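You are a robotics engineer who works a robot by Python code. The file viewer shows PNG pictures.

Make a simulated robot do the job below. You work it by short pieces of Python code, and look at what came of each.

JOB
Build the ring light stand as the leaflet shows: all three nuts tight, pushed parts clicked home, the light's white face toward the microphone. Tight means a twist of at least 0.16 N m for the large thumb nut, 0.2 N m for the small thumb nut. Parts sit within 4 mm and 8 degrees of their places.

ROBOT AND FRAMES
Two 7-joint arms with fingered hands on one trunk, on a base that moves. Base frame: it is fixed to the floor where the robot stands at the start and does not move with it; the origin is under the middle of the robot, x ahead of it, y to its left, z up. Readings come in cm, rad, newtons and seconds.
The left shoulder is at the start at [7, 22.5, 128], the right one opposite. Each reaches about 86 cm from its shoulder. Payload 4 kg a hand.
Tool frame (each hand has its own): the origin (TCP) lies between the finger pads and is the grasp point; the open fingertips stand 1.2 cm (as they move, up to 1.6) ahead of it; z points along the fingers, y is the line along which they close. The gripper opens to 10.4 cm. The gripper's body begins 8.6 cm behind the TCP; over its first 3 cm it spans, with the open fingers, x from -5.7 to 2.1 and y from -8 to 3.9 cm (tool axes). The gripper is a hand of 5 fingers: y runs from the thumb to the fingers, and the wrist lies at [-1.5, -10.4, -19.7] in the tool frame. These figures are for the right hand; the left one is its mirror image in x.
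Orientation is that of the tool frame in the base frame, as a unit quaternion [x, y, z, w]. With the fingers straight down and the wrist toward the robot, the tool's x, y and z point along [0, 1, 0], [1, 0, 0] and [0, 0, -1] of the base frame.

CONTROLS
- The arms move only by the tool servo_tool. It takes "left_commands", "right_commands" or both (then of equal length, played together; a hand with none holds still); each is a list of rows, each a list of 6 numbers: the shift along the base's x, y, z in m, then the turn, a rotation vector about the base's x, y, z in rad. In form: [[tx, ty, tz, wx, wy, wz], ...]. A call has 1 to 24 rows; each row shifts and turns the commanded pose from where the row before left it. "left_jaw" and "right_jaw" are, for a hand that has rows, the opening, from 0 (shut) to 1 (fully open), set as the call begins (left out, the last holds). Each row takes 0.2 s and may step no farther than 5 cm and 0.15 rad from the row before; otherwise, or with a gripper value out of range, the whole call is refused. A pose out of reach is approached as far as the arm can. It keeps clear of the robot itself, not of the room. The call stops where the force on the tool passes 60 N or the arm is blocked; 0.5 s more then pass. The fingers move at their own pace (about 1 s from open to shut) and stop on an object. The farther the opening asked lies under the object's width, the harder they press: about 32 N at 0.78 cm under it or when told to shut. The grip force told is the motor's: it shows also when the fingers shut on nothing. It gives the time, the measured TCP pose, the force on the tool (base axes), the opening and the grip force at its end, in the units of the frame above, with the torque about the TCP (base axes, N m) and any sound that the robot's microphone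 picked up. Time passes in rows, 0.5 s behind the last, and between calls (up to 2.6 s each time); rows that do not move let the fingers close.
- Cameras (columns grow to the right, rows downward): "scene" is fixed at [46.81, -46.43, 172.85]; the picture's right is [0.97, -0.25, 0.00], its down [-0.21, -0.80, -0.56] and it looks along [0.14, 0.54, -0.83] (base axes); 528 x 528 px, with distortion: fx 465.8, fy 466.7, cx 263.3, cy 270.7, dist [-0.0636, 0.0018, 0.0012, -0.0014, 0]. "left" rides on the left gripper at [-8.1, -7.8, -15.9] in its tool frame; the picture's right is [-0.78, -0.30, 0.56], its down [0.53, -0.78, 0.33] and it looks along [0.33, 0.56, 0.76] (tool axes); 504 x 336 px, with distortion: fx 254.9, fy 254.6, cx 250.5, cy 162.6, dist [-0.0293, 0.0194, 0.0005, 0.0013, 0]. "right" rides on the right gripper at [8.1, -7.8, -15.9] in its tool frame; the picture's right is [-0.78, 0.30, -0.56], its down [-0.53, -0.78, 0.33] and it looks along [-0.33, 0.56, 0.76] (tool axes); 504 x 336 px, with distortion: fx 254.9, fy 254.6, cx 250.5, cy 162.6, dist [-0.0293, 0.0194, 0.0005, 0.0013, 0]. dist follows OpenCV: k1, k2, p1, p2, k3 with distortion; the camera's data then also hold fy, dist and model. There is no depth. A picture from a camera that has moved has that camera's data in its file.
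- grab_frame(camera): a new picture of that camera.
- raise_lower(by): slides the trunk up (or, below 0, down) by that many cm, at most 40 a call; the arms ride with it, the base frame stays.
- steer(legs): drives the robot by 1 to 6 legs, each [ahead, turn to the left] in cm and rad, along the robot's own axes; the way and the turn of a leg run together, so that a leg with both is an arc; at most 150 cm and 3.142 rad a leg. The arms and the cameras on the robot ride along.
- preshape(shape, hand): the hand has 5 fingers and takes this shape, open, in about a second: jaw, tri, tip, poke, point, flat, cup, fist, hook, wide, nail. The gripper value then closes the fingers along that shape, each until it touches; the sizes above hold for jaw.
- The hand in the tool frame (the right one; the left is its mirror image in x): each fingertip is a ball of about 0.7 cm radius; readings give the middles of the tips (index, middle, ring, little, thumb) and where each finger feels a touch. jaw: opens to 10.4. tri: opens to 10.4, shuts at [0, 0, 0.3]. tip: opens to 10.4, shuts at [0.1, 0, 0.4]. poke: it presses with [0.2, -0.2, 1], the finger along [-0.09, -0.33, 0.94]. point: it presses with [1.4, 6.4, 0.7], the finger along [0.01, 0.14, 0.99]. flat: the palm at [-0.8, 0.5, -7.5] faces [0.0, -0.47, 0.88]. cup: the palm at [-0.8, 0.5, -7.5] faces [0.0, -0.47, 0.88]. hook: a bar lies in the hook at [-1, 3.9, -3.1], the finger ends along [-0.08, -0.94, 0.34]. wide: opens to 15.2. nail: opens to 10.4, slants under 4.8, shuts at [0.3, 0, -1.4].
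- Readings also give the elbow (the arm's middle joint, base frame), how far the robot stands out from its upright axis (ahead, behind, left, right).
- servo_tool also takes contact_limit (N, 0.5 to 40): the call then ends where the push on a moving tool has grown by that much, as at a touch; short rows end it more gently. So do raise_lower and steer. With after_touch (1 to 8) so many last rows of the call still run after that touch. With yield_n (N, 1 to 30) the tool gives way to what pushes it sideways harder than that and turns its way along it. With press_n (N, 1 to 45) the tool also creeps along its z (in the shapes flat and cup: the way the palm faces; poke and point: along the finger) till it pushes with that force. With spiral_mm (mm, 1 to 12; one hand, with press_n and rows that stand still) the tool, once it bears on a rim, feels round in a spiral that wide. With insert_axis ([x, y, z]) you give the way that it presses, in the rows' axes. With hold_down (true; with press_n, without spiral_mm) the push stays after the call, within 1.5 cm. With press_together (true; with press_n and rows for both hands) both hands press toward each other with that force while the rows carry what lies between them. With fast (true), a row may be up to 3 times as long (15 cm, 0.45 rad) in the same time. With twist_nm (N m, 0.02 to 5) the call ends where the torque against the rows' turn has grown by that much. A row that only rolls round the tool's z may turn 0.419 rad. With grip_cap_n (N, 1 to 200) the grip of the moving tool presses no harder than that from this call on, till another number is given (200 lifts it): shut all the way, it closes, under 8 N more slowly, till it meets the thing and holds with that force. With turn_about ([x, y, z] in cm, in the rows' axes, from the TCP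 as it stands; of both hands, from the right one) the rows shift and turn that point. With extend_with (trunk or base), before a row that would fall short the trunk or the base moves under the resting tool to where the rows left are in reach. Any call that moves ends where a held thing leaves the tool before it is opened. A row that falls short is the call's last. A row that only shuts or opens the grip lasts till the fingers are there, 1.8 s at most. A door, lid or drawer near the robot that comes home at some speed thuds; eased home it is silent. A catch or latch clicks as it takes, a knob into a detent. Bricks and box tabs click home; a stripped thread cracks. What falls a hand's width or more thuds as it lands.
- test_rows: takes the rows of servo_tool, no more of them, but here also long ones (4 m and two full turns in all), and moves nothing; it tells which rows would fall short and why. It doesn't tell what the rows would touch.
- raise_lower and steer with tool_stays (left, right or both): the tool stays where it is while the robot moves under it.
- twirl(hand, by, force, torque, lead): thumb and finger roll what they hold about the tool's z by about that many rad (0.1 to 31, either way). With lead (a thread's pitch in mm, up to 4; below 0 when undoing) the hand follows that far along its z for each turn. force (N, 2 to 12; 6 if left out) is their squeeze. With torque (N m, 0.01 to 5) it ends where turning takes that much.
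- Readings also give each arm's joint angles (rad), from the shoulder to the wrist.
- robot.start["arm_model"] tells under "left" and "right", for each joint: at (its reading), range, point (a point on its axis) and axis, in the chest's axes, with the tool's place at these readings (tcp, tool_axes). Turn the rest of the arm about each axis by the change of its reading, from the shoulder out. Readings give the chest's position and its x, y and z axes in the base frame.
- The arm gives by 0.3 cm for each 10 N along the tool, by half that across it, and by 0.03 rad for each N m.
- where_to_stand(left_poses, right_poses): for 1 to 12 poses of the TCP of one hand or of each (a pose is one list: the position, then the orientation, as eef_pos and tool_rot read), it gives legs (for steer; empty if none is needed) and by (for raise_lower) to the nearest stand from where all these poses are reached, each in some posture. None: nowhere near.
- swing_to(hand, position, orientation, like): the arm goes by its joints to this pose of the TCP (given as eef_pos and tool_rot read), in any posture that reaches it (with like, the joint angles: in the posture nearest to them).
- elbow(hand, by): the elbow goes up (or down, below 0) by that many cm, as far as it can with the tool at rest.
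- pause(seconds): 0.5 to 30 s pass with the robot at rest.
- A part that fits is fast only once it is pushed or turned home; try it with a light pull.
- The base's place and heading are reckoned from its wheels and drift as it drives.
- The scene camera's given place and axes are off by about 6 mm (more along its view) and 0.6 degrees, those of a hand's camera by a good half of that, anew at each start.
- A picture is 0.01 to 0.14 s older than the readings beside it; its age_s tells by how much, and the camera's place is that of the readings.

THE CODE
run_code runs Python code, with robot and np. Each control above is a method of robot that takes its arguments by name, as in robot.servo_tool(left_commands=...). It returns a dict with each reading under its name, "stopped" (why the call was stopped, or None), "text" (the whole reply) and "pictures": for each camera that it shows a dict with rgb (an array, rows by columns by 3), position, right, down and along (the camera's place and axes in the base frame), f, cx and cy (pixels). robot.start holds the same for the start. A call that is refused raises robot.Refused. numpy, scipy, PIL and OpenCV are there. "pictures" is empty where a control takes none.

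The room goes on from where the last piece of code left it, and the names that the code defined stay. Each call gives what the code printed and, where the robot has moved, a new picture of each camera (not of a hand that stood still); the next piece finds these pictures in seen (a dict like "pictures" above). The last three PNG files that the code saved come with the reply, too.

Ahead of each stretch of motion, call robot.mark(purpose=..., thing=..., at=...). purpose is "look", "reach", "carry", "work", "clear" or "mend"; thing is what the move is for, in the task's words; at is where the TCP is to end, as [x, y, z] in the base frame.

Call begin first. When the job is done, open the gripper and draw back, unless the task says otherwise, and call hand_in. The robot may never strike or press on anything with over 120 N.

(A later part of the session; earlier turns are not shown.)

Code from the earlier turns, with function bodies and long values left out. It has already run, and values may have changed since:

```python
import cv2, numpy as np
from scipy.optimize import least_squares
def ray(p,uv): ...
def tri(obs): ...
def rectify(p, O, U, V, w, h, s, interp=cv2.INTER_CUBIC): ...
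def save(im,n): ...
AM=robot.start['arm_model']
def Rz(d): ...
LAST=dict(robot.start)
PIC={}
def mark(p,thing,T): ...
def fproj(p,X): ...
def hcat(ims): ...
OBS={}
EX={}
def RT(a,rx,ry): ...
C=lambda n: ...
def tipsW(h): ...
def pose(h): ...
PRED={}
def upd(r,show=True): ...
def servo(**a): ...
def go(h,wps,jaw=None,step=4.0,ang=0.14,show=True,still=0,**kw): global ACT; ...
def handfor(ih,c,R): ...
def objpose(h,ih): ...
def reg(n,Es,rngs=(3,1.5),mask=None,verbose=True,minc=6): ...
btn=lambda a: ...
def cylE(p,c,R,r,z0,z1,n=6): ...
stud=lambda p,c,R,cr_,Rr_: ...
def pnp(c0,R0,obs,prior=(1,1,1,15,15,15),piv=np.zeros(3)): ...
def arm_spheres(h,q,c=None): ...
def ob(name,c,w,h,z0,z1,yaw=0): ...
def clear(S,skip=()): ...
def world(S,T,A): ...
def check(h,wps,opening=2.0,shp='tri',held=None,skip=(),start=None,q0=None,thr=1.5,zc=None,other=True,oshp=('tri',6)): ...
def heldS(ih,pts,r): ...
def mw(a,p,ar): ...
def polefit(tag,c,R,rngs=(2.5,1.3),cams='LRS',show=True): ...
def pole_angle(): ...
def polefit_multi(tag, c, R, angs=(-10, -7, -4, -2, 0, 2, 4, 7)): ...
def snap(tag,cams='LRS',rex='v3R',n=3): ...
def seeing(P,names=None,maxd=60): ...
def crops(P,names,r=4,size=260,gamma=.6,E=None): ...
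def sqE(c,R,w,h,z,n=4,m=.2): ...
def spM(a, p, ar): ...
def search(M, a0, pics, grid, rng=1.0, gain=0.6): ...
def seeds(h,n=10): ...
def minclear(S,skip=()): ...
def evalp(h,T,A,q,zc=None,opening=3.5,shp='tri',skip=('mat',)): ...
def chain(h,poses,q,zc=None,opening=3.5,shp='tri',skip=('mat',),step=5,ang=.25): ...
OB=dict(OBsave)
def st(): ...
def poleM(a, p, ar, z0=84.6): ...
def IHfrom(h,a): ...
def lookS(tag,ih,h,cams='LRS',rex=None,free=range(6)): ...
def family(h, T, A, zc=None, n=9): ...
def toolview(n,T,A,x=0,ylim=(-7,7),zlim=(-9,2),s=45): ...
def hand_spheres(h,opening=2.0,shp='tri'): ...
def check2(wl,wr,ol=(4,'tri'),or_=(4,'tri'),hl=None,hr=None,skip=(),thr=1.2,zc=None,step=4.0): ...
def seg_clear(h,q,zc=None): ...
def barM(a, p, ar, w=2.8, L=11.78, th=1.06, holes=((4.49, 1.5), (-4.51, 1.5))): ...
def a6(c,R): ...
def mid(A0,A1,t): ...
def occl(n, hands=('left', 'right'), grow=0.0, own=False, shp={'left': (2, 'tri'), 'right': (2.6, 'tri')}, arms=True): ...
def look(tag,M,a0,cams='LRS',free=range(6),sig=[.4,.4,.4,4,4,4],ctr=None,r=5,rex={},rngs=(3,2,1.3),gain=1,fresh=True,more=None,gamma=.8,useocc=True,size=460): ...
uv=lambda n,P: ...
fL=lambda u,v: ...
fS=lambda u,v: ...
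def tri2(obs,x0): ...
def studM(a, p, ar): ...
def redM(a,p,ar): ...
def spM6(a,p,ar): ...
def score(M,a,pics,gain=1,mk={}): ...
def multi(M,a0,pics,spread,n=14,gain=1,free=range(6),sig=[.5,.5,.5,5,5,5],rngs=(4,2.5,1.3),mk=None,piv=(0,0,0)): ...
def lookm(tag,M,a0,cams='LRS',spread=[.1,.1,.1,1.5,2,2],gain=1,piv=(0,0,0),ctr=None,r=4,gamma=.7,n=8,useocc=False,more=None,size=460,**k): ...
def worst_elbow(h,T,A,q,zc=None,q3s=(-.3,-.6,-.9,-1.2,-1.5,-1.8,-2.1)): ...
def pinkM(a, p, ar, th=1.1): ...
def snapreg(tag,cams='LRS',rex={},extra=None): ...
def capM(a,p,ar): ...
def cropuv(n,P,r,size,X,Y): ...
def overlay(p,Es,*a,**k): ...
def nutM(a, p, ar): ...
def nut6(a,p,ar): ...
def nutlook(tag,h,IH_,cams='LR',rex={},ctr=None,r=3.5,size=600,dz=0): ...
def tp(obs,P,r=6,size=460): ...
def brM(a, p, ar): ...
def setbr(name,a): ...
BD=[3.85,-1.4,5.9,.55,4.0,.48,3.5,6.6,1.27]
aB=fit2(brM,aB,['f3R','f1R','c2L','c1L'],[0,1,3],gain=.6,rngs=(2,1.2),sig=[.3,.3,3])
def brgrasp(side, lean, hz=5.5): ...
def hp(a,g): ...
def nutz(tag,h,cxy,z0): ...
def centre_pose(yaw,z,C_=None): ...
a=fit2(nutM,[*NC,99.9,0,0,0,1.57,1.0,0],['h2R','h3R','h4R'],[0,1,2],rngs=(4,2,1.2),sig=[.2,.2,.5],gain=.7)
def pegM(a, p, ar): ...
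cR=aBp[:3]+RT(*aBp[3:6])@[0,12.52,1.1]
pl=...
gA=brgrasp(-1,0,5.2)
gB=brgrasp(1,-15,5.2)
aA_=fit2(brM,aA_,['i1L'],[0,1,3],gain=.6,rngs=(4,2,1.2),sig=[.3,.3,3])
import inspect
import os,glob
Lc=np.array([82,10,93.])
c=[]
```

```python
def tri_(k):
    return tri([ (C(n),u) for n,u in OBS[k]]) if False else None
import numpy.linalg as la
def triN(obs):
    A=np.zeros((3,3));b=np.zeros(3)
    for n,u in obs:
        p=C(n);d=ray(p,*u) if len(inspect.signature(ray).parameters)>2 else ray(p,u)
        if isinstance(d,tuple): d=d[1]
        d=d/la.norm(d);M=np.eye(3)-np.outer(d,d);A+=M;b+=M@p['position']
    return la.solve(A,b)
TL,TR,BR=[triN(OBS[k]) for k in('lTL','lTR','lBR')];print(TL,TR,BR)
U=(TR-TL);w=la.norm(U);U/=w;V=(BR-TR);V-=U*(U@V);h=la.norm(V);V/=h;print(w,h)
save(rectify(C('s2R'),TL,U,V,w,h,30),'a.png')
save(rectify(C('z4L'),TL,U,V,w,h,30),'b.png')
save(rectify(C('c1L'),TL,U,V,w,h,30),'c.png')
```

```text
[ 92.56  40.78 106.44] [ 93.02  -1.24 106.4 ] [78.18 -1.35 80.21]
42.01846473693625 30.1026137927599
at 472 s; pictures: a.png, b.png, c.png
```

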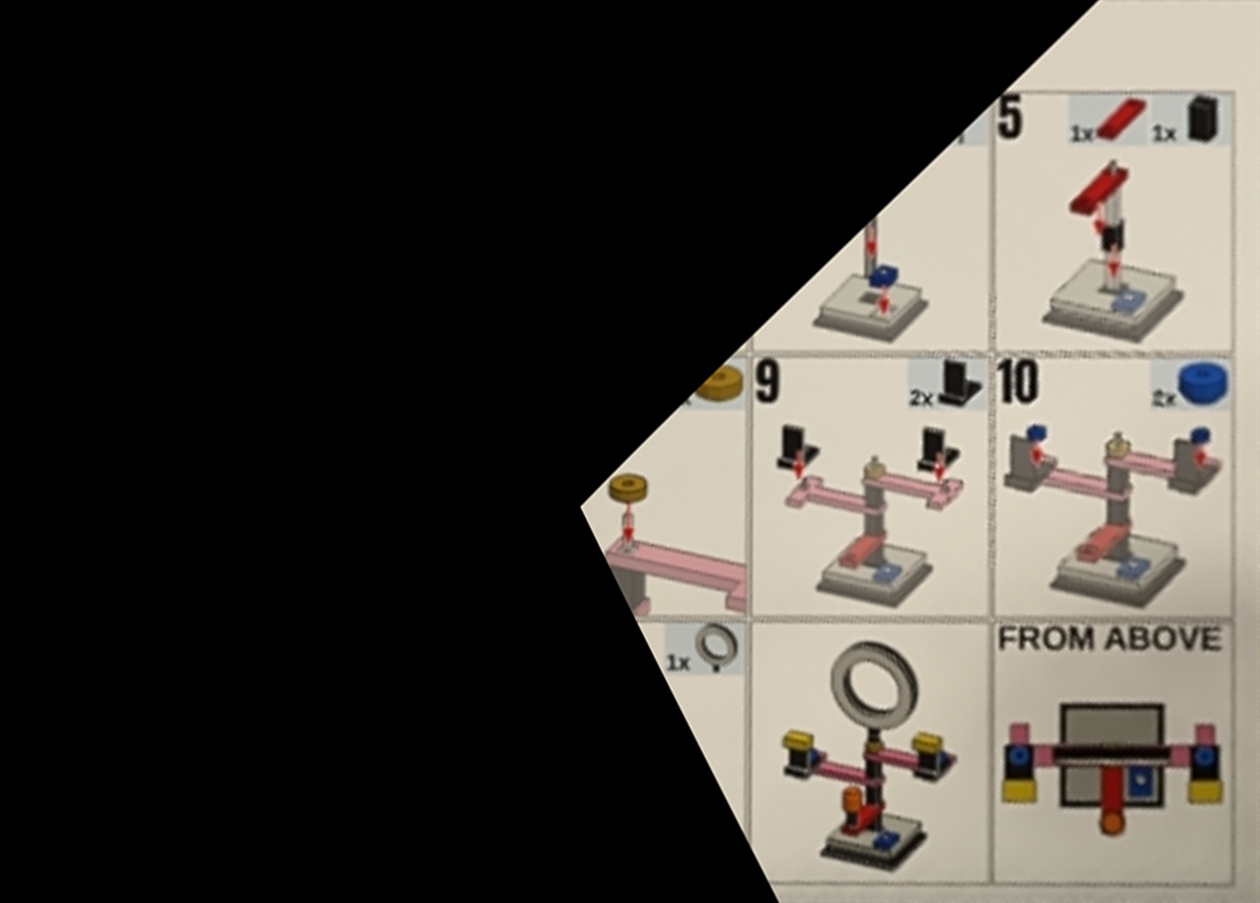

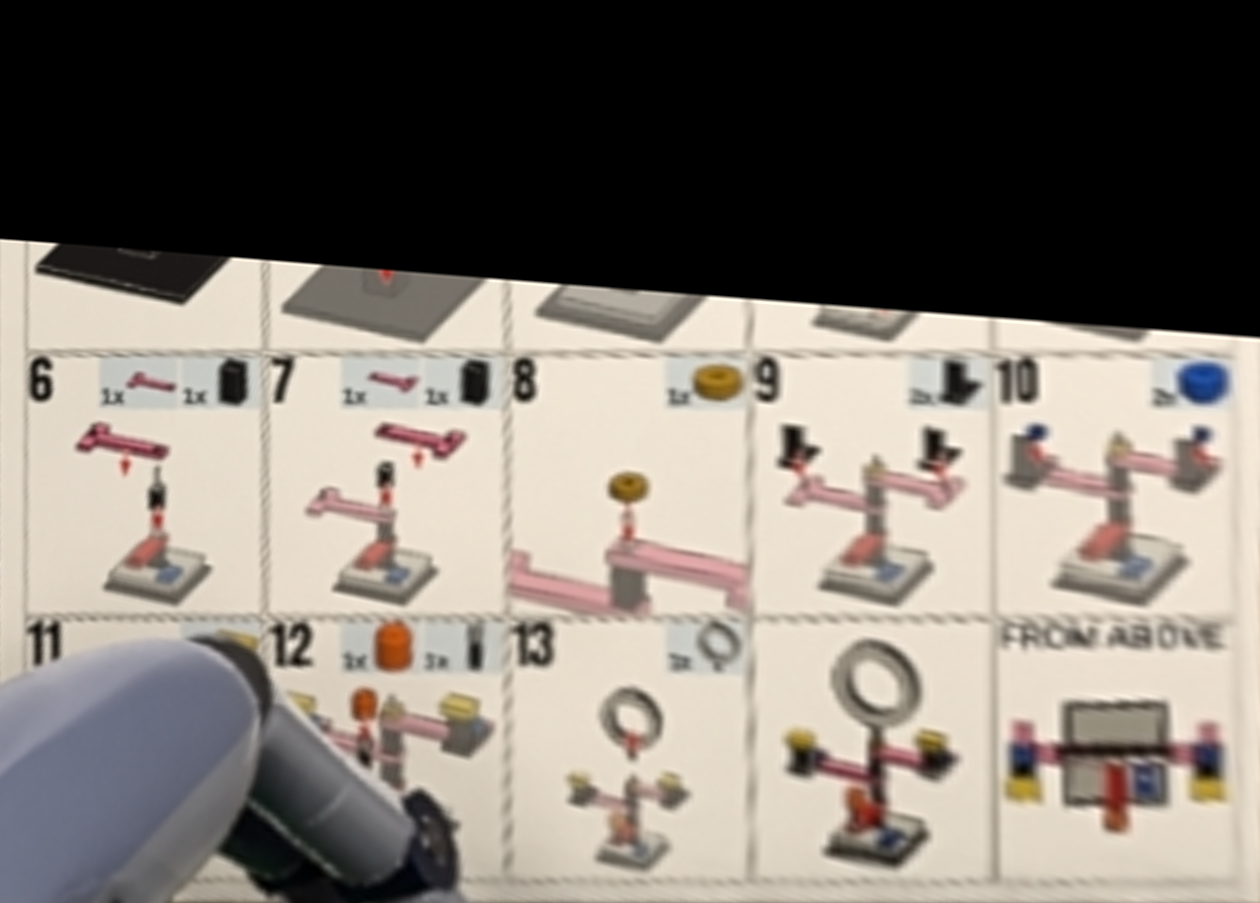

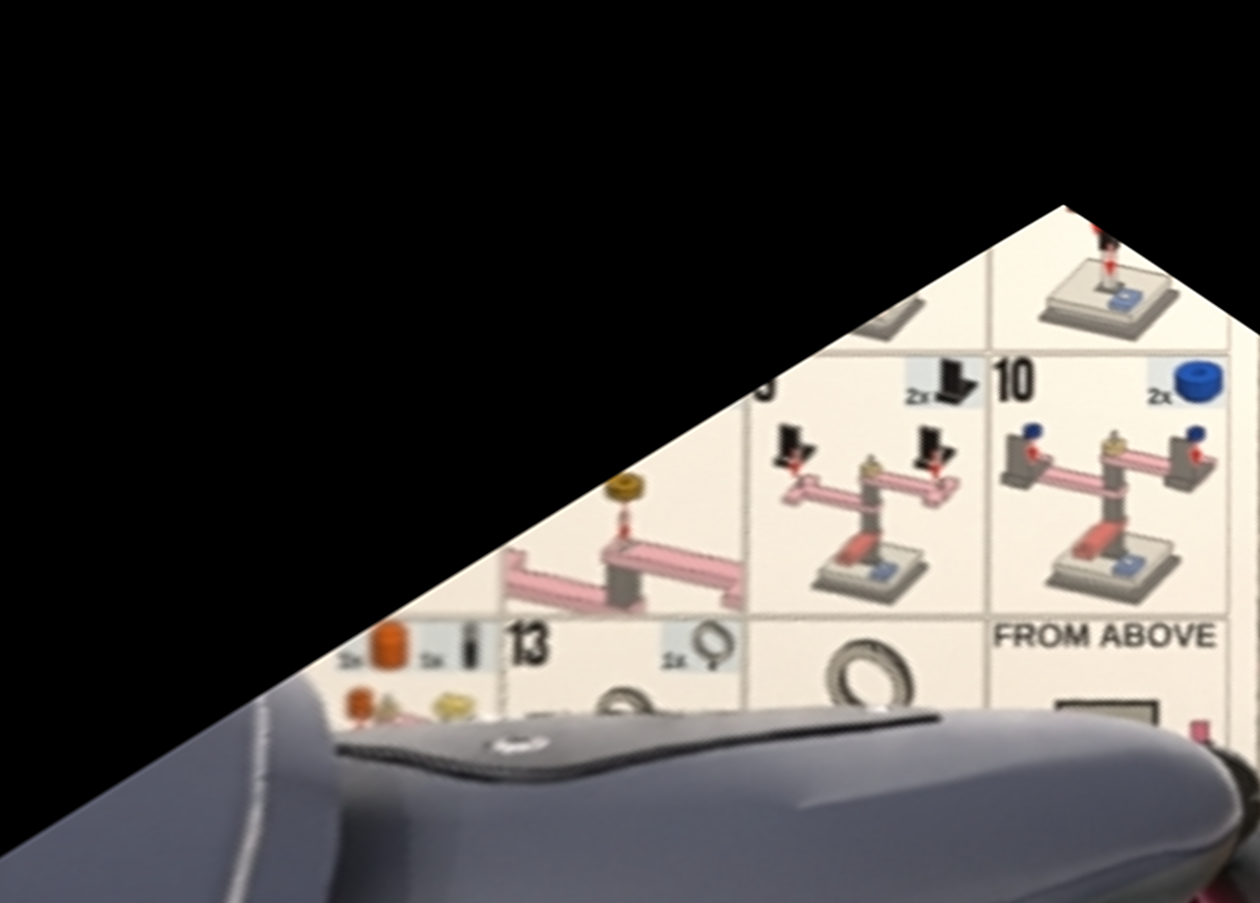

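```python
print(EX.get('i1R'),EX.get('i1L'))
for k in 'LR':
    if 'i1'+k in EX: EX['j0'+k]=EX['i1'+k]
a=multi(brM,np.r_[aB],['j0R'],[.2,.2,0,2,0,0],n=8,gain=.6,free=[0,1,3])
aB1=a.copy()
a=multi(brM,np.r_[aB],['j0R','j0L'],[.2,.2,0,2,0,0],n=8,gain=.6,free=[0,1,3])
aB2=a.copy()
save(crops(aB2[:3]+[2,0,2],['j0R','j0L'],r=6,size=560,gamma=.6,E=lambda p:[brM(aB2,p,aB2)]),'a.png')
print(hp(aB1,gB)[0],hp(aB2,gB)[0],pose('right')[0]); print(tipsW('right')); print(tipsW('left'))
```

```text
[0. 0. 0. 0. 0. 0.] [-0.    0.03  0.03 -0.02  0.14  0.01]
Traceback (most recent call last):
  File "code214", line 4, in <module>
    a=multi(brM,np.r_[aB],['j0R'],[.2,.2,0,2,0,0],n=8,gain=.6,free=[0,1,3])
  File "code145", line 15, in multi
    a=fit2(M,a,pics,free,rngs=rngs,sig=sig,gain=gain,verbose=False,extra=mk);out.append((score(M,a,pics,gain,mk or{}),a))
  File "code64", line 41, in fit2
    a[free]=least_squares(f,a[free],max_nfev=25).x
            ~~~~~~~~~~~~~^^^^^^^^^^^^^^^^^^^^^^^
  File "code64", line 40, in f
    b=a.copy();b[free]=x;e=np.concatenate(res(b));return np.r_[(x-a0[free])/sig,np.sign(e)*np.sqrt(np.log1p((e/(0.35*rg))**2))]
                                                               ~~~~~~~~~~~~^~~~
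ValueError: operands could not be broadcast together with shapes (3,) (6,)
at 472 s; pictures: none, as the robot has not moved
```

```python
a=multi(brM,np.r_[aB],['j0R'],[.2,.2,0,2,0,0],n=8,gain=.6,free=[0,1,3],sig=[.5,.5,5])
aB1=a.copy()
a=multi(brM,np.r_[aB],['j0R','j0L'],[.2,.2,0,2,0,0],n=8,gain=.6,free=[0,1,3],sig=[.5,.5,5])
aB2=a.copy()
save(crops(aB2[:3]+[2,0,2],['j0R','j0L'],r=6,size=560,gamma=.6,E=lambda p:[brM(aB2,p,aB2)]),'a.png')
print(hp(aB1,gB)[0],hp(aB2,gB)[0],pose('right')[0]); print(tipsW('right')); print(tipsW('left'))
```

```text
44.9 [ 63.93 -18.55  80.76 -91.6    0.     0.  ]
44.4 [ 63.93 -18.53  80.76 -91.73   0.     0.  ]
44.4 [ 63.93 -18.53  80.76 -91.73   0.     0.  ]
44.4 [ 63.93 -18.53  80.76 -91.74   0.     0.  ]
86.8 [ 63.92 -18.53  80.76 -91.5    0.     0.  ]
86.6 [ 63.92 -18.52  80.76 -91.54   0.     0.  ]
86.0 [ 63.92 -18.51  80.76 -91.52   0.     0.  ]
85.8 [ 63.89 -18.48  80.76 -91.12   0.     0.  ]
[ 68.27 -18.58  86.3 ] [ 68.26 -18.55  86.3 ] [ 68.71 -18.35  91.  ]
[[ 70.93 -17.6   90.38]
 [ 70.94 -19.35  90.79]
 [ 68.03 -19.3   96.99]
 [ 67.75 -20.29  97.91]
 [ 66.26 -18.38  90.66]]
[[60.94  6.46 85.93]
 [62.62  6.69 85.95]
 [63.99  9.35 91.77]
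 [65.27  9.58 92.53]
 [61.53 10.57 86.05]]
at 472 s; pictures: a.png
```

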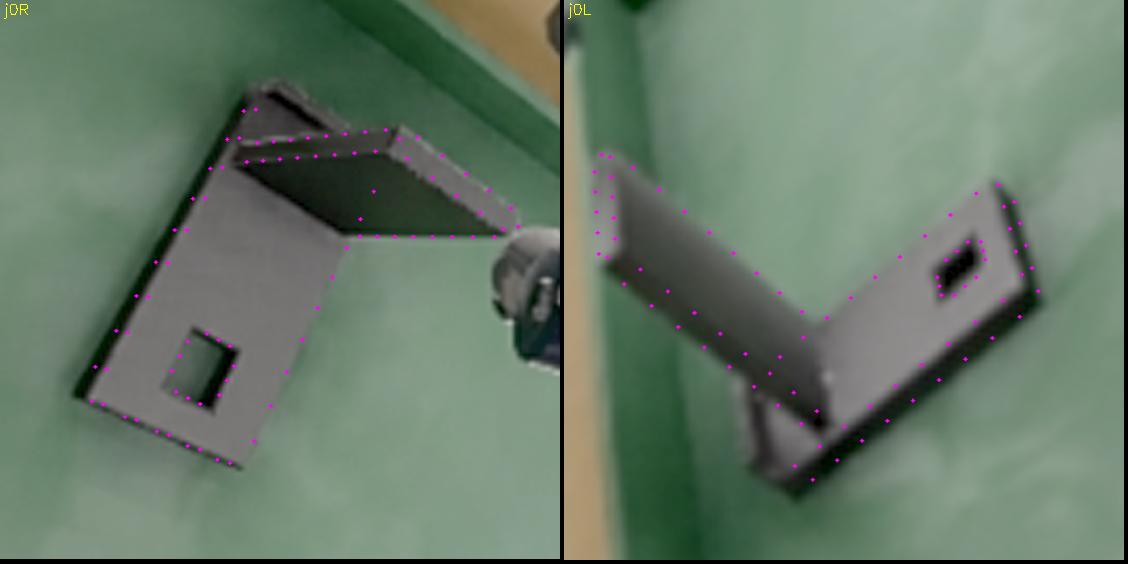

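```python
aB=aB2.copy();setbr('brB',aB)
PBk=hp(aB,gB);print(PBk[0])
check('right',[PBk],3.05,'tri',thr=1.5)
print(LAST['right_joint angles'],LAST['left_joint angles'],AM['right']['range'])
print(pl,cR)
```

```text
[ 68.26 -18.55  86.3 ]
right n 3 ik err 0.00 q [ 1.24  0.3  -1.95  0.97  0.7  -0.85  1.21] margin 0.62 j 3 other arm 9.1 elbow [ 37.25 -30.77 122.39]
    brBu 1.0 at 1 [-0.0, -2.2, 0.3]
[1.33, 0.353, -1.93, 1.096, 0.757, -0.923, 1.166] [0.998, 0.26, -1.227, 0.682, 1.751, -1.037, -1.379] [[-1.15192, 2.96706], [-0.40143, 2.56563], [-2.56563, 2.56563], [0.03491, 2.51327], [-2.86234, 2.86234], [-2.00713, 2.00713], [-3.00197, 3.00197]]
[44.34  9.99 94.36  2.2   0.    0.    1.17  0.54  0.22  1.91] [ 45.33 -15.1   98.99]
at 472 s; pictures: none, as the robot has not moved
```

```python
def brpts():
    P=[[x,y,.3] for x in(-1.7,0,1.7) for y in(-1.2,1,3,5.7)]+[[x,4.25,z] for x in(-1.5,1.5) for z in(2,4,6.3)]+[[x,5.75,1.2] for x in(-1.7,1.7)]
    return P
def ihg(g): return (-g[1].T@g[0],g[1].T)
ihA=ihg(gA);ihB=ihg(gB)
hA=heldS(ihA,brpts(),.3);hB=heldS(ihB,brpts(),.3)
skipb=('brA','brAu','brAl','brB','brBu','brBl','mat')
def bw(ih,c,yaw): return handfor(ih,c,Rz(yaw))
for zc in(133.5,138,141):
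    print('zc',zc)
    wl=[bw(ihA,[61.9,4.4,86],3.8),bw(ihA,[56,8,96],35),bw(ihA,[48,10,99],75),bw(ihA,[44.34,9.99,97.0],92.2),bw(ihA,[44.34,9.99,94.36],92.2)]
    check('left',wl,.5,'tri',held=hA,skip=skipb+('studL','pinkLT','pinkL'),zc=zc,other=False)
    wr=[bw(ihB,[63.9,-18.5,86],-91.5),bw(ihB,[60,-19,96],-45),bw(ihB,[54,-18,103],10),bw(ihB,[48,-16,103],60),bw(ihB,[45.33,-15.1,101.5],92.2),bw(ihB,[45.33,-15.1,99],92.2)]
    check('right',wr,.5,'tri',held=hB,skip=skipb+('studR','pinkRT','pinkR'),zc=zc,other=False,start=PBk)
```

```text
zc 133.5
left n 23 ik err 0.00 q [ 0.77  0.68 -1.31  2.34  0.28 -1.72  1.43] margin 0.13 j 4 other arm 99.0 elbow [ 26.26  41.37 114.51]
right n 39 ik err 0.00 q [ 1.49  0.71 -1.75  1.69  2.14 -1.58 -2.35] margin 0.4 j 6 other arm 99.0 elbow [ 33.37 -42.78 131.03]
zc 138
left n 23 ik err 0.00 q [ 0.59  0.66 -1.26  2.25  0.13 -1.62  1.36] margin 0.21 j 4 other arm 99.0 elbow [ 22.88  40.99 115.79]
right n 39 ik err 0.00 q [ 1.47  0.67 -1.86  1.63  2.12 -1.48 -2.43] margin 0.22 j 3 other arm 99.0 elbow [ 33.95 -41.87 134.64]
zc 141
left n 23 ik err 0.34 q [ 0.49  0.64 -1.22  2.18  0.05 -1.55  1.32] margin 0.09 j 4 other arm 99.0 elbow [ 20.71  40.55 117.06]
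right n 39 ik err 0.00 q [ 1.42  0.65 -1.88  1.59  2.09 -1.44 -2.46] margin 0.08 j 3 other arm 99.0 elbow [ 34.18 -41.24 136.25]
at 472 s; pictures: none, as the robot has not moved
```

```python
mark('reach','second black bracket',PBk[0])
r=go('right',[(np.array([68.3,-18.55,89.0]),PBk[1]),PBk],step=2.0,contact_limit=6)
print(tipsW('right'))
snap('j1','LR',rex=None,n=3)
for k in 'LR':EX['j1'+k]=EX['j0'+k]
a=multi(brM,np.r_[aB],['j1R'],[.2,.2,0,2,0,0],n=6,gain=.6,free=[0,1,3],sig=[.5,.5,5])
print(hp(a,gB)[0],pose('right')[0])
save(crops(a[:3]+[2,0,2],['j1R','j1L'],r=6,size=560,gamma=.6,E=lambda p:[brM(a,p,a)]),'a.png')
```

```text
t 473.9 stopped: None | chest z 133.52
  right [ 68.28 -18.58  86.23] y [ 1.   -0.03  0.  ] z [-0.01 -0.26 -0.97] F [-0.35 -1.26  0.1 ] M [-0.   -0.01 -0.01] w 3.05 g 0.0 
    q [ 1.23  0.3  -1.93  0.98  0.69 -0.86  1.2 ]
  > right joints allow a turn about the tool's z of: [0.873, -0.524]
[[ 70.52 -17.86  85.62]
 [ 70.5  -19.61  86.04]
 [ 67.56 -19.52  92.22]
 [ 67.26 -20.51  93.14]
 [ 65.83 -18.58  85.88]]
46.2 [ 63.99 -18.49  80.76 -91.16   0.     0.  ]
46.1 [ 63.99 -18.49  80.76 -91.12   0.     0.  ]
46.0 [ 63.98 -18.49  80.76 -91.04   0.     0.  ]
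45.8 [ 63.98 -18.5   80.76 -91.     0.     0.  ]
[ 68.33 -18.49  86.3 ] [ 68.28 -18.58  86.23]
at 474 s; pictures: scene, right, a.png
```

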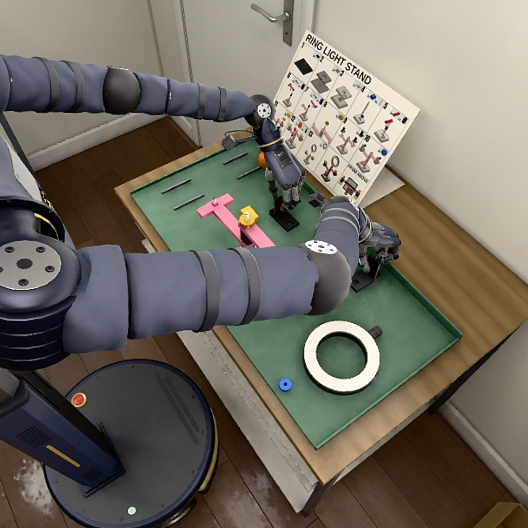

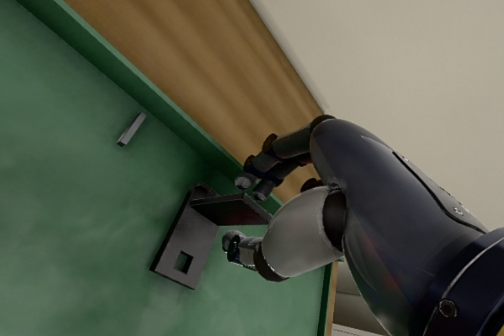

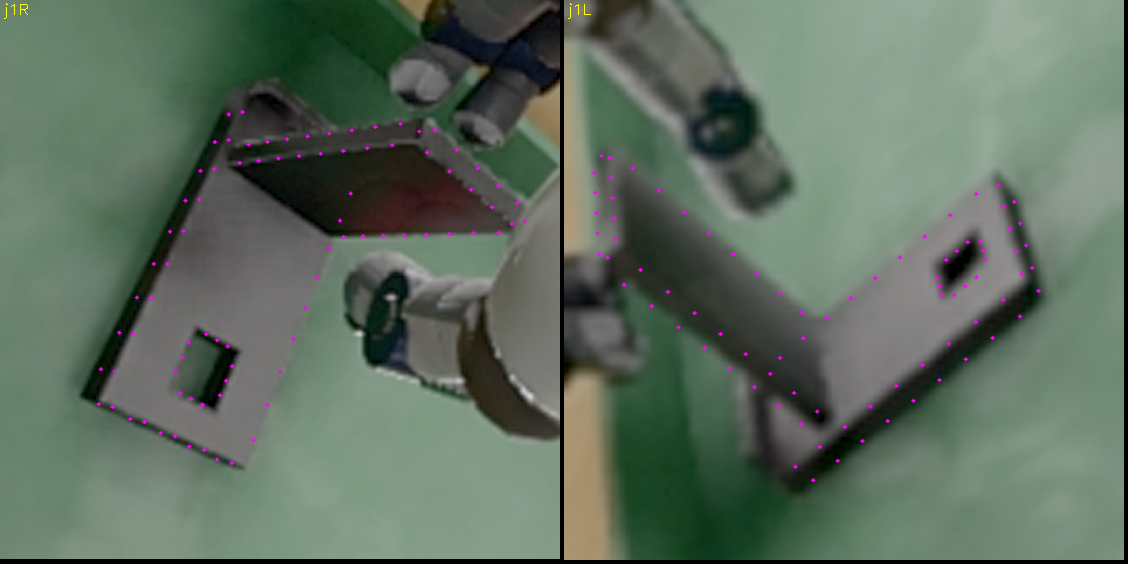

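```python
mark('reach','black brackets',pose('left')[0])
ACT={'left','right'}
r=servo(left_commands=[[0.]*6],right_commands=[[0.]*6],left_jaw=0.0,right_jaw=0.0,grip_cap_n=10);upd(r)
print(tipsW('right'));print(tipsW('left'))
snap('j2','LR',rex=None,n=3)
for k in 'LR':EX['j2'+k]=EX['j0'+k]
aB3=multi(brM,np.r_[aB],['j2R','j2L'],[.1,.1,0.05,2,2,2],n=6,gain=.6)
aA3=multi(brM,np.r_[aA_],['j2L'],[.1,.1,0.05,2,2,2],n=6,gain=.6,mk={'j2L':occl('j2L')})
save(hcat([crops(aB3[:3]+[2,0,2],['j2R','j2L'],r=6,size=460,gamma=.6,E=lambda p:[brM(aB3,p,aB3)]),crops(aA3[:3]+[0,2,2],['j2L'],r=6,size=460,gamma=.6,E=lambda p:[brM(aA3,p,aA3)])]),'a.png')
```

```text
t 475.8 stopped: None | chest z 133.52
  left [61.58  8.56 86.29] y [ 0.07 -1.    0.  ] z [-0. -0. -1.] F [-0.03  0.22  0.  ] M [ 0.01 -0.   -0.01] w 0.0 g 9.8 
    q [ 1.    0.26 -1.23  0.68  1.75 -1.04 -1.38]
  right [ 68.28 -18.6   86.19] y [ 1.   -0.03  0.  ] z [-0.01 -0.26 -0.97] F [-0.11  0.57  0.9 ] M [ 0.02  0.   -0.01] w 0.2 g 10.1 
    q [ 1.23  0.3  -1.93  0.98  0.68 -0.86  1.21]
  > left_mean force: [-0.03, -0.12, 0.13]
  > left_touch: [[-0.65, -0.18, 0.36], [1.04, 0.13, 0.4], -, -, [-0.06, -0.75, 0.19]]
  > right_mean force: [0.13, 0.11, -0.01]
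  > right_touch: [[0.73, 0.02, 0.54], [-0.9, 0.09, 0.29], -, -, [0.03, -0.51, 0.2]]
  > left joints allow a turn about the tool's z of: [0.175, -2.967]
  > right joints allow a turn about the tool's z of: [0.873, -0.524]
[[ 68.82 -17.97  85.64]
 [ 68.95 -19.54  86.18]
 [ 67.52 -19.44  92.66]
 [ 67.3  -20.22  93.45]
 [ 67.22 -18.65  85.98]]
[[60.82  8.19 85.86]
 [62.52  7.84 85.88]
 [64.05  9.46 92.37]
 [65.23  9.68 92.99]
 [61.6   9.82 85.98]]
88.2 [ 63.81 -18.93  80.88 -85.5   -3.    -0.95]
88.2 [ 63.81 -18.92  80.89 -85.42  -2.94  -0.94]
88.0 [ 63.81 -18.91  80.89 -85.46  -2.89  -1.07]
87.9 [ 63.8  -18.92  80.89 -85.1   -2.98  -0.98]
39.7 [61.29  4.52 80.52 -3.33  3.95  0.13]
29.5 [61.62  4.6  80.71  1.9   0.64  0.76]
29.0 [61.65  4.6  80.71  2.11  0.69  0.67]
28.7 [61.61  4.63 80.8   1.77  0.75  0.43]
at 476 s; pictures: scene, right, left, a.png
```

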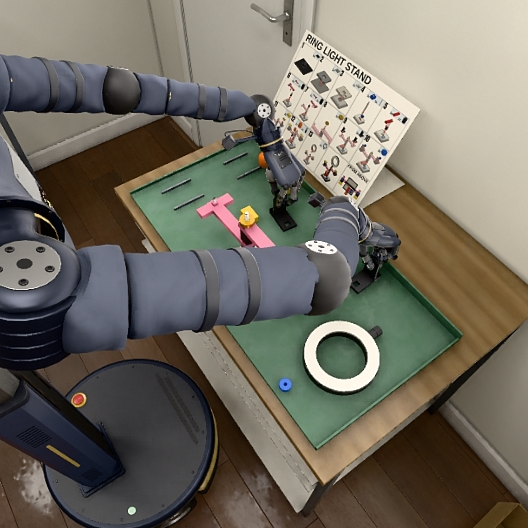

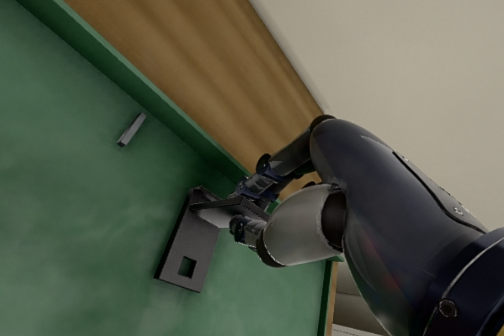

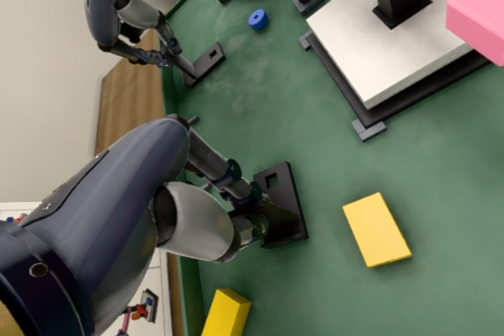

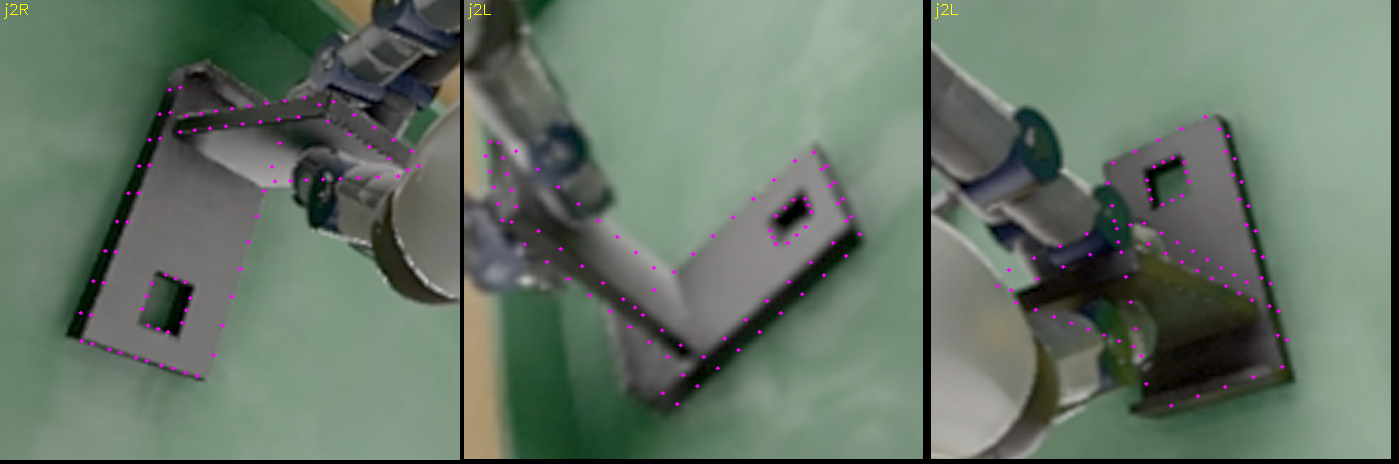

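```python
mark('carry','black brackets',pose('left')[0]+[0,0,4])
ihA1=IHfrom('left',aA3);ihB1=IHfrom('right',aB3)
ACT={'left','right'}
for h in ACT: PRED[h]=(pose(h)[0]+[0,0,4],pose(h)[1])
r=robot.raise_lower(by=4);upd(r)
snap('j3','LR',rex=None,n=4)
for k in 'LR':EX['j3'+k]=EX['j0'+k]
aB4=multi(brM,a6(*objpose('right',ihB1)),['j3R','j3L'],[.1,.1,0.1,2,2,2],n=8,gain=.6)
aA4=multi(brM,a6(*objpose('left',ihA1)),['j3L'],[.1,.1,0.1,2,2,2],n=12,gain=.6,mk={'j3L':occl('j3L')})
print(a6(*objpose('left',ihA1)),a6(*objpose('right',ihB1)))
save(hcat([crops(aB4[:3]+[2,0,2],['j3R','j3L'],r=6,size=460,gamma=.6,E=lambda p:[brM(aB4,p,aB4)]),crops(aA4[:3]+[0,2,2],['j3L'],r=6,size=460,gamma=.6,E=lambda p:[brM(aA4,p,aA4)])]),'a.png')
```

```text
t 476.9 stopped: None | chest z 137.58
  left [61.59  8.56 90.27] y [ 0.07 -1.    0.  ] z [-0. -0. -1.] F [ 0.78 -0.49  0.2 ] M [ 0.01 -0.03 -0.02] w 0.0 g 10.0 
    q [ 1.    0.26 -1.22  0.68  1.75 -1.04 -1.38]
  right [ 68.28 -18.6   90.16] y [ 1.   -0.03  0.  ] z [-0.01 -0.26 -0.97] F [ 0.4  -0.36 -0.7 ] M [ 0.    0.   -0.01] w 0.01 g 10.5 
    q [ 1.24  0.3  -1.95  0.98  0.69 -0.85  1.22]
  > left_touch: [[-0.72, -0.22, 0.43], [1.0, 0.13, 0.35], -, -, [0.0, -0.67, 0.32]]
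  > right_touch: [[0.74, -0.04, 0.38], [-1.0, 0.09, 0.32], -, -, [-0.06, -0.47, 0.27]]
95.3 [ 63.58 -18.86  84.9  -87.58  -2.59   1.98]
94.7 [ 63.58 -18.85  84.91 -87.31  -2.42   1.97]
92.9 [ 63.58 -18.84  84.92 -86.87  -2.14   2.04]
92.8 [ 63.58 -18.84  84.92 -86.83  -2.11   1.99]
40.9 [61.37  4.56 84.42 -4.2   4.26 -0.69]
40.5 [61.36  4.55 84.4  -4.5   4.26 -0.65]
40.0 [61.37  4.54 84.38 -4.48  4.22 -0.43]
39.8 [61.34  4.56 84.42 -4.83  4.23 -0.71]
[61.3   4.52 84.51 -3.32  3.93  0.16] [ 63.81 -18.93  84.85 -85.51  -3.04  -0.95]
at 477 s; pictures: scene, right, left, a.png
```

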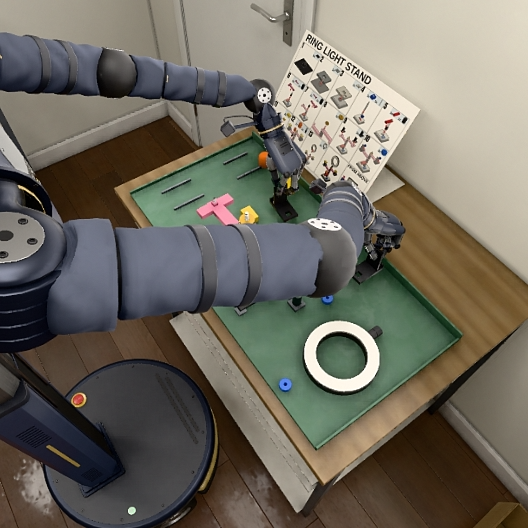

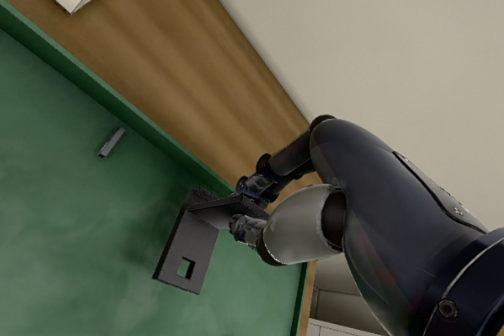

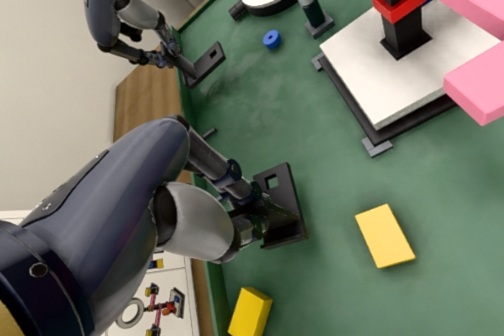

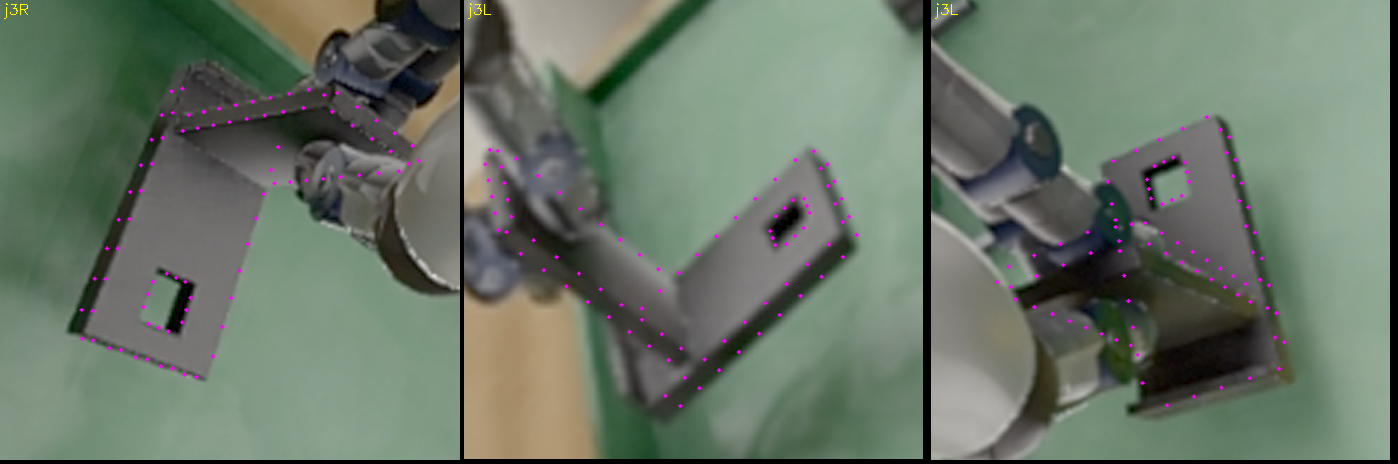

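```python
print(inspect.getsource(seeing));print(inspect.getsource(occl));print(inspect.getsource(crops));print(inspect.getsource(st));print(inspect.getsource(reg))
snap('j3','S',rex=None,n=4)
aA5=multi(brM,aA4,['j3L','j3S'],[.1,.1,0.1,2,2,2],n=12,gain=.6,mk={'j3L':occl('j3L')})
save(crops(aA5[:3]+[0,2,2],['j3L','j3S'],r=6,size=600,gamma=.6,E=lambda p:[brM(aA5,p,aA5)]),'a.png')
save(crops(aA5[:3]+[0,2,2],['j3L','j3S'],r=6,size=600,gamma=.6,E=lambda p:[]),'b.png')
```

```text
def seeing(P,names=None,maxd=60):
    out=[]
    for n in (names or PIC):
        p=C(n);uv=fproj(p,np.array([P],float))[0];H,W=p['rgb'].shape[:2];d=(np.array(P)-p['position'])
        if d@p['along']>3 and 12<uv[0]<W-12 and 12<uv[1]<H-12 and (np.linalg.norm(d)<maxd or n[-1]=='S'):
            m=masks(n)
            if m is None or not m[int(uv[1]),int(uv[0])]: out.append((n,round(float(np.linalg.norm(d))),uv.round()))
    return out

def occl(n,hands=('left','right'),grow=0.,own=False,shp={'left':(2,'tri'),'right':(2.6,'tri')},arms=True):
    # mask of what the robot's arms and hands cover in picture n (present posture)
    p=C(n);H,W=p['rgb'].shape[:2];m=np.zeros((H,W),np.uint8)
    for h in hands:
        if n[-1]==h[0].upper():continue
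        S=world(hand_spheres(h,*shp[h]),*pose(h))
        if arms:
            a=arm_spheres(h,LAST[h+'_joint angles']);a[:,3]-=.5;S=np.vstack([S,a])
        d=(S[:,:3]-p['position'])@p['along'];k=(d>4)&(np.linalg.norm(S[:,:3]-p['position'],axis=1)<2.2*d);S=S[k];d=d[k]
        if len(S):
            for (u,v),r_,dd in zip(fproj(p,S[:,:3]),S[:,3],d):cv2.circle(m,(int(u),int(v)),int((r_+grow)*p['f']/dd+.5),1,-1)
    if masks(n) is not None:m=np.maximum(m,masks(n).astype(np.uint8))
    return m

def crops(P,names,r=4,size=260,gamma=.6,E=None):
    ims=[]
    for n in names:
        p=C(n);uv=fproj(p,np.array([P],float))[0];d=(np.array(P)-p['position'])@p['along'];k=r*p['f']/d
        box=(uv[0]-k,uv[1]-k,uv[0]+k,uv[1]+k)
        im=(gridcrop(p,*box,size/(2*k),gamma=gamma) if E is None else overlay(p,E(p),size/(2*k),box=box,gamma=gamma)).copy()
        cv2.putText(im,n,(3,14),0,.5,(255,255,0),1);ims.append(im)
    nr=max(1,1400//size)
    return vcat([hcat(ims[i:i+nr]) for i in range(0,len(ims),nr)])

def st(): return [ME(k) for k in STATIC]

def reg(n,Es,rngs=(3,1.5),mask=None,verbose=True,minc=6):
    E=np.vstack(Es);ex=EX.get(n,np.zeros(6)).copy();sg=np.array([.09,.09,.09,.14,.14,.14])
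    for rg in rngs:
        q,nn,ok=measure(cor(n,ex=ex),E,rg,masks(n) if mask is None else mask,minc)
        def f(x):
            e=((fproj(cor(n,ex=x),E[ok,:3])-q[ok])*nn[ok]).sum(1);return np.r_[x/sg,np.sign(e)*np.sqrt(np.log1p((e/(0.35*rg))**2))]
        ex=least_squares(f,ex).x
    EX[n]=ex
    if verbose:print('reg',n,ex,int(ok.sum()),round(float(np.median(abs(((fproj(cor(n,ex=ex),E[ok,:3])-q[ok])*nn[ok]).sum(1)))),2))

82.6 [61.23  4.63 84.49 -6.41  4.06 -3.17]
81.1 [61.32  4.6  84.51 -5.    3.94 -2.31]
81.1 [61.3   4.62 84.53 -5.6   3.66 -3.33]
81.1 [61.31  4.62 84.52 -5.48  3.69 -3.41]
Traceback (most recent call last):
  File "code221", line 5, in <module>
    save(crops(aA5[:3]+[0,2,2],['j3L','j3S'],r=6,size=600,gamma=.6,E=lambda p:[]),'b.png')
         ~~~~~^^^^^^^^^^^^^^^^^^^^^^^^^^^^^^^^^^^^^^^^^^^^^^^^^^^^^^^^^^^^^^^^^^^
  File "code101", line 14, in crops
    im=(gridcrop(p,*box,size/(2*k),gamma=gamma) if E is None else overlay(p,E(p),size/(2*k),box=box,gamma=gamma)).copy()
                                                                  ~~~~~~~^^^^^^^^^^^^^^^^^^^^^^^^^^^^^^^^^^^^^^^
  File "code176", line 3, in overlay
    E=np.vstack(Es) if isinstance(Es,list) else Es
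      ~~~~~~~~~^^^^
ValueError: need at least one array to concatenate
at 477 s; pictures: a.png
```

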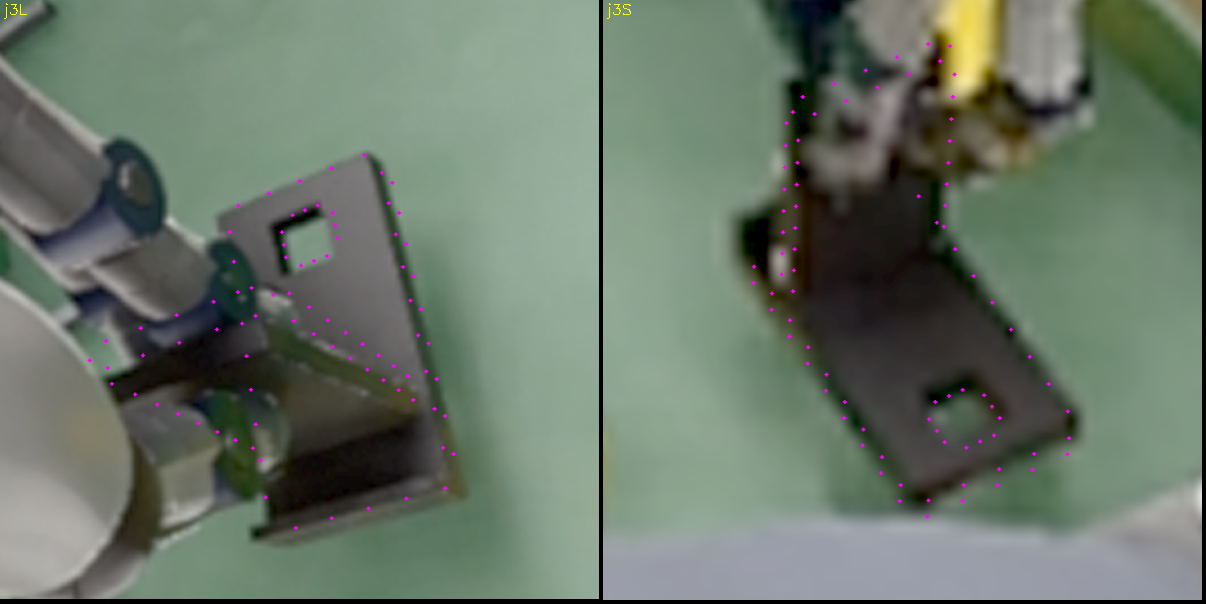

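```python
print(tipsW('left'))
a0=aA5.copy();a0[3]=-9;a0[4]=0;a0[5]=0;a0[:3]=[61.0,4.7,84.75]
aA6=multi(brM,a0,['j3L','j3S'],[.1,.1,0.15,3,3,3],n=24,gain=.6,mk={'j3L':occl('j3L')},piv=(0,4.24,5.2),sig=[1,1,1,8,8,8])
save(crops(aA6[:3]+[0,2,2],['j3L','j3S'],r=6,size=600,gamma=.6,E=lambda p:[brM(aA6,p,aA6)]),'a.png')
save(crops(aA6[:3]+[0,2,2],['j3L'],r=6,size=900,gamma=.5),'b.png')
```

```text
[[60.83  8.2  89.84]
 [62.51  8.04 89.84]
 [64.08  9.15 96.76]
 [65.16  9.44 97.33]
 [61.61  9.83 89.96]]
85.9 [61.29  4.71 84.66 -6.69  0.32 -1.01]
85.1 [61.33  4.69 84.64 -6.59  0.26 -1.25]
84.9 [61.33  4.69 84.64 -6.61  0.22 -1.31]
84.0 [61.26  4.7  84.63 -7.2   0.37 -1.05]
at 477 s; pictures: a.png, b.png
```

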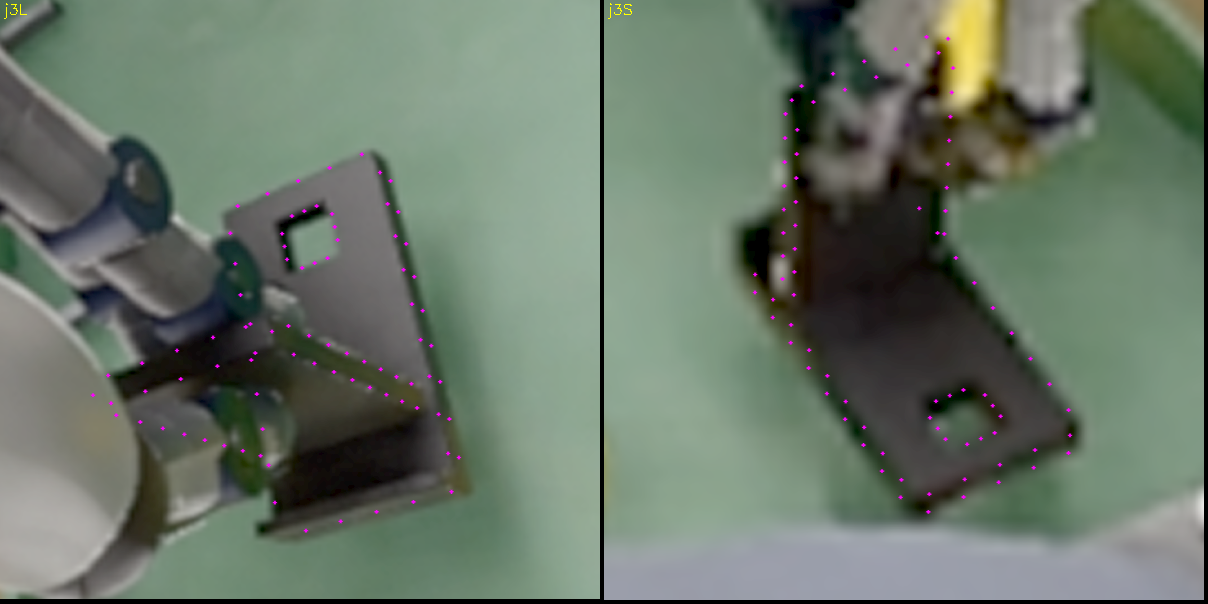

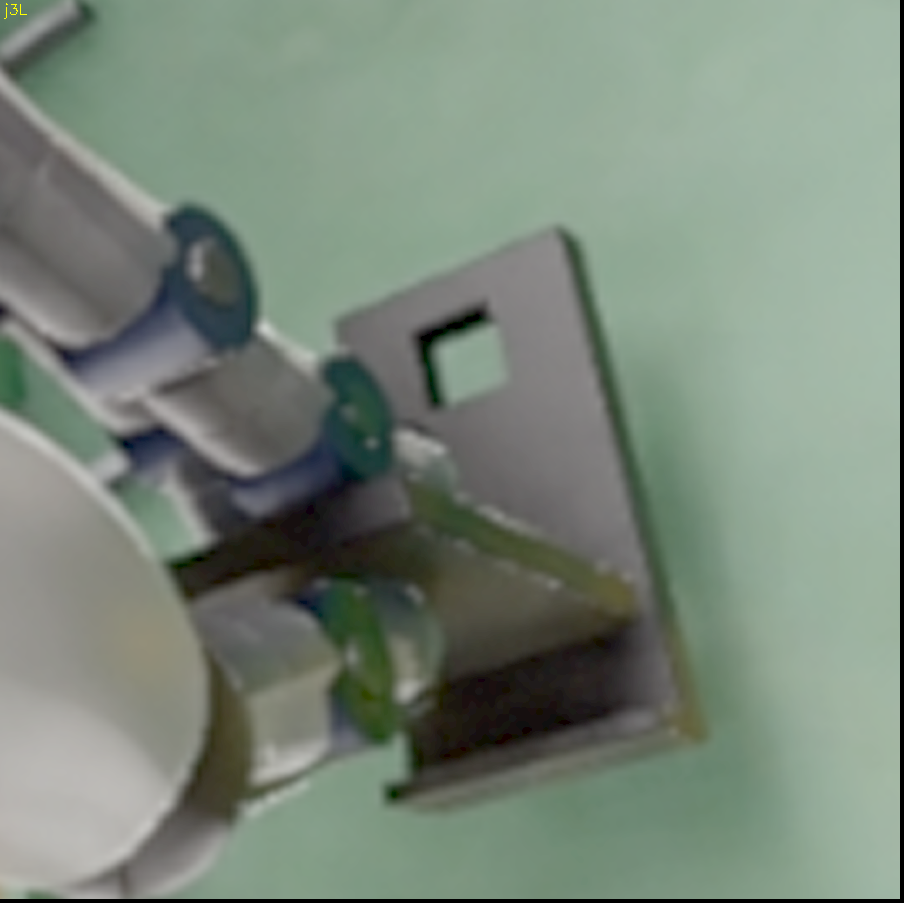

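```python
def cuv(P,n,r,size,xy):
    p=C(n);uv=fproj(p,np.array([P],float))[0];d=(np.array(P)-p['position'])@p['along'];k=r*p['f']/d
    return uv-k+(np.array(xy,float)+.5)/(size/(2*k))-.0
def pnp6(n,P3,uvs,a0,sig=[1,1,.3,8,8,8],spx=.6):
    p=C(n);P3=np.array(P3,float);a0=np.array(a0,float)
    f=lambda a:np.r_[((fproj(p,a[:3]+P3@RT(*a[3:6]).T)-uvs)/spx).ravel(),(a-a0)/np.array(sig)]
    s=least_squares(f,a0);print(s.x,'res',(s.fun[:-6]*spx).reshape(-1,2).round(1).tolist());return s.x
w,y0,y1,tb,yu,tu,wu,hu,ho=BD
P3=[(-w/2,y0,tb),(w/2,y0,tb),(-w/2,y0,0),(-ho/2,-ho/2,tb),(ho/2,-ho/2,tb),(ho/2,ho/2,tb),(-ho/2,ho/2,tb),(-wu/2,yu,hu),(-wu/2,yu+tu,hu),(-wu/2,yu,tb),(-wu/2,yu+tu,tb),(-w/2,y1,0)]
xy=[(558,227),(333,322),(575,238),(487,302),(415,332),(433,408),(508,378),(403,478),(413,520),(628,582),(637,615),(708,738)]
uvs=np.array([cropuv(aA6[:3]+[0,2,2],'j3L',6,900,q) for q in xy]) if False else np.array([cuv(aA6[:3]+[0,2,2],'j3L',6,900,q) for q in xy])
aA7=pnp6('j3L',P3,uvs,aA6)
aA8=multi(brM,aA7,['j3L','j3S'],[.05,.05,0.05,1,1,1],n=6,gain=.6,mk={'j3L':occl('j3L')},piv=(0,4.24,5.2),sig=[1,1,1,8,8,8],rngs=(2,1.3))
save(crops(aA7[:3]+[0,2,2],['j3L','j3S'],r=6,size=600,gamma=.6,E=lambda p:[brM(aA7,p,aA7)]),'a.png')
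```

```text
[61.31  4.79 84.67 -6.11  0.3  -1.07] res [[-0.2, -0.4], [0.3, -0.5], [-0.4, -0.1], [0.3, 0.1], [0.0, 0.2], [-0.4, 0.4], [-0.1, 0.4], [0.1, -0.2], [-0.2, 0.1], [1.0, 0.4], [1.0, 0.8], [-1.2, -0.9]]
88.7 [61.3   4.73 84.69 -6.27  0.19 -0.99]
88.4 [61.3   4.72 84.68 -6.33  0.17 -0.96]
86.6 [61.28  4.72 84.67 -6.48  0.18 -0.88]
83.7 [61.39  4.86 84.39 -5.31  2.02 -0.56]
at 477 s; pictures: a.png
```

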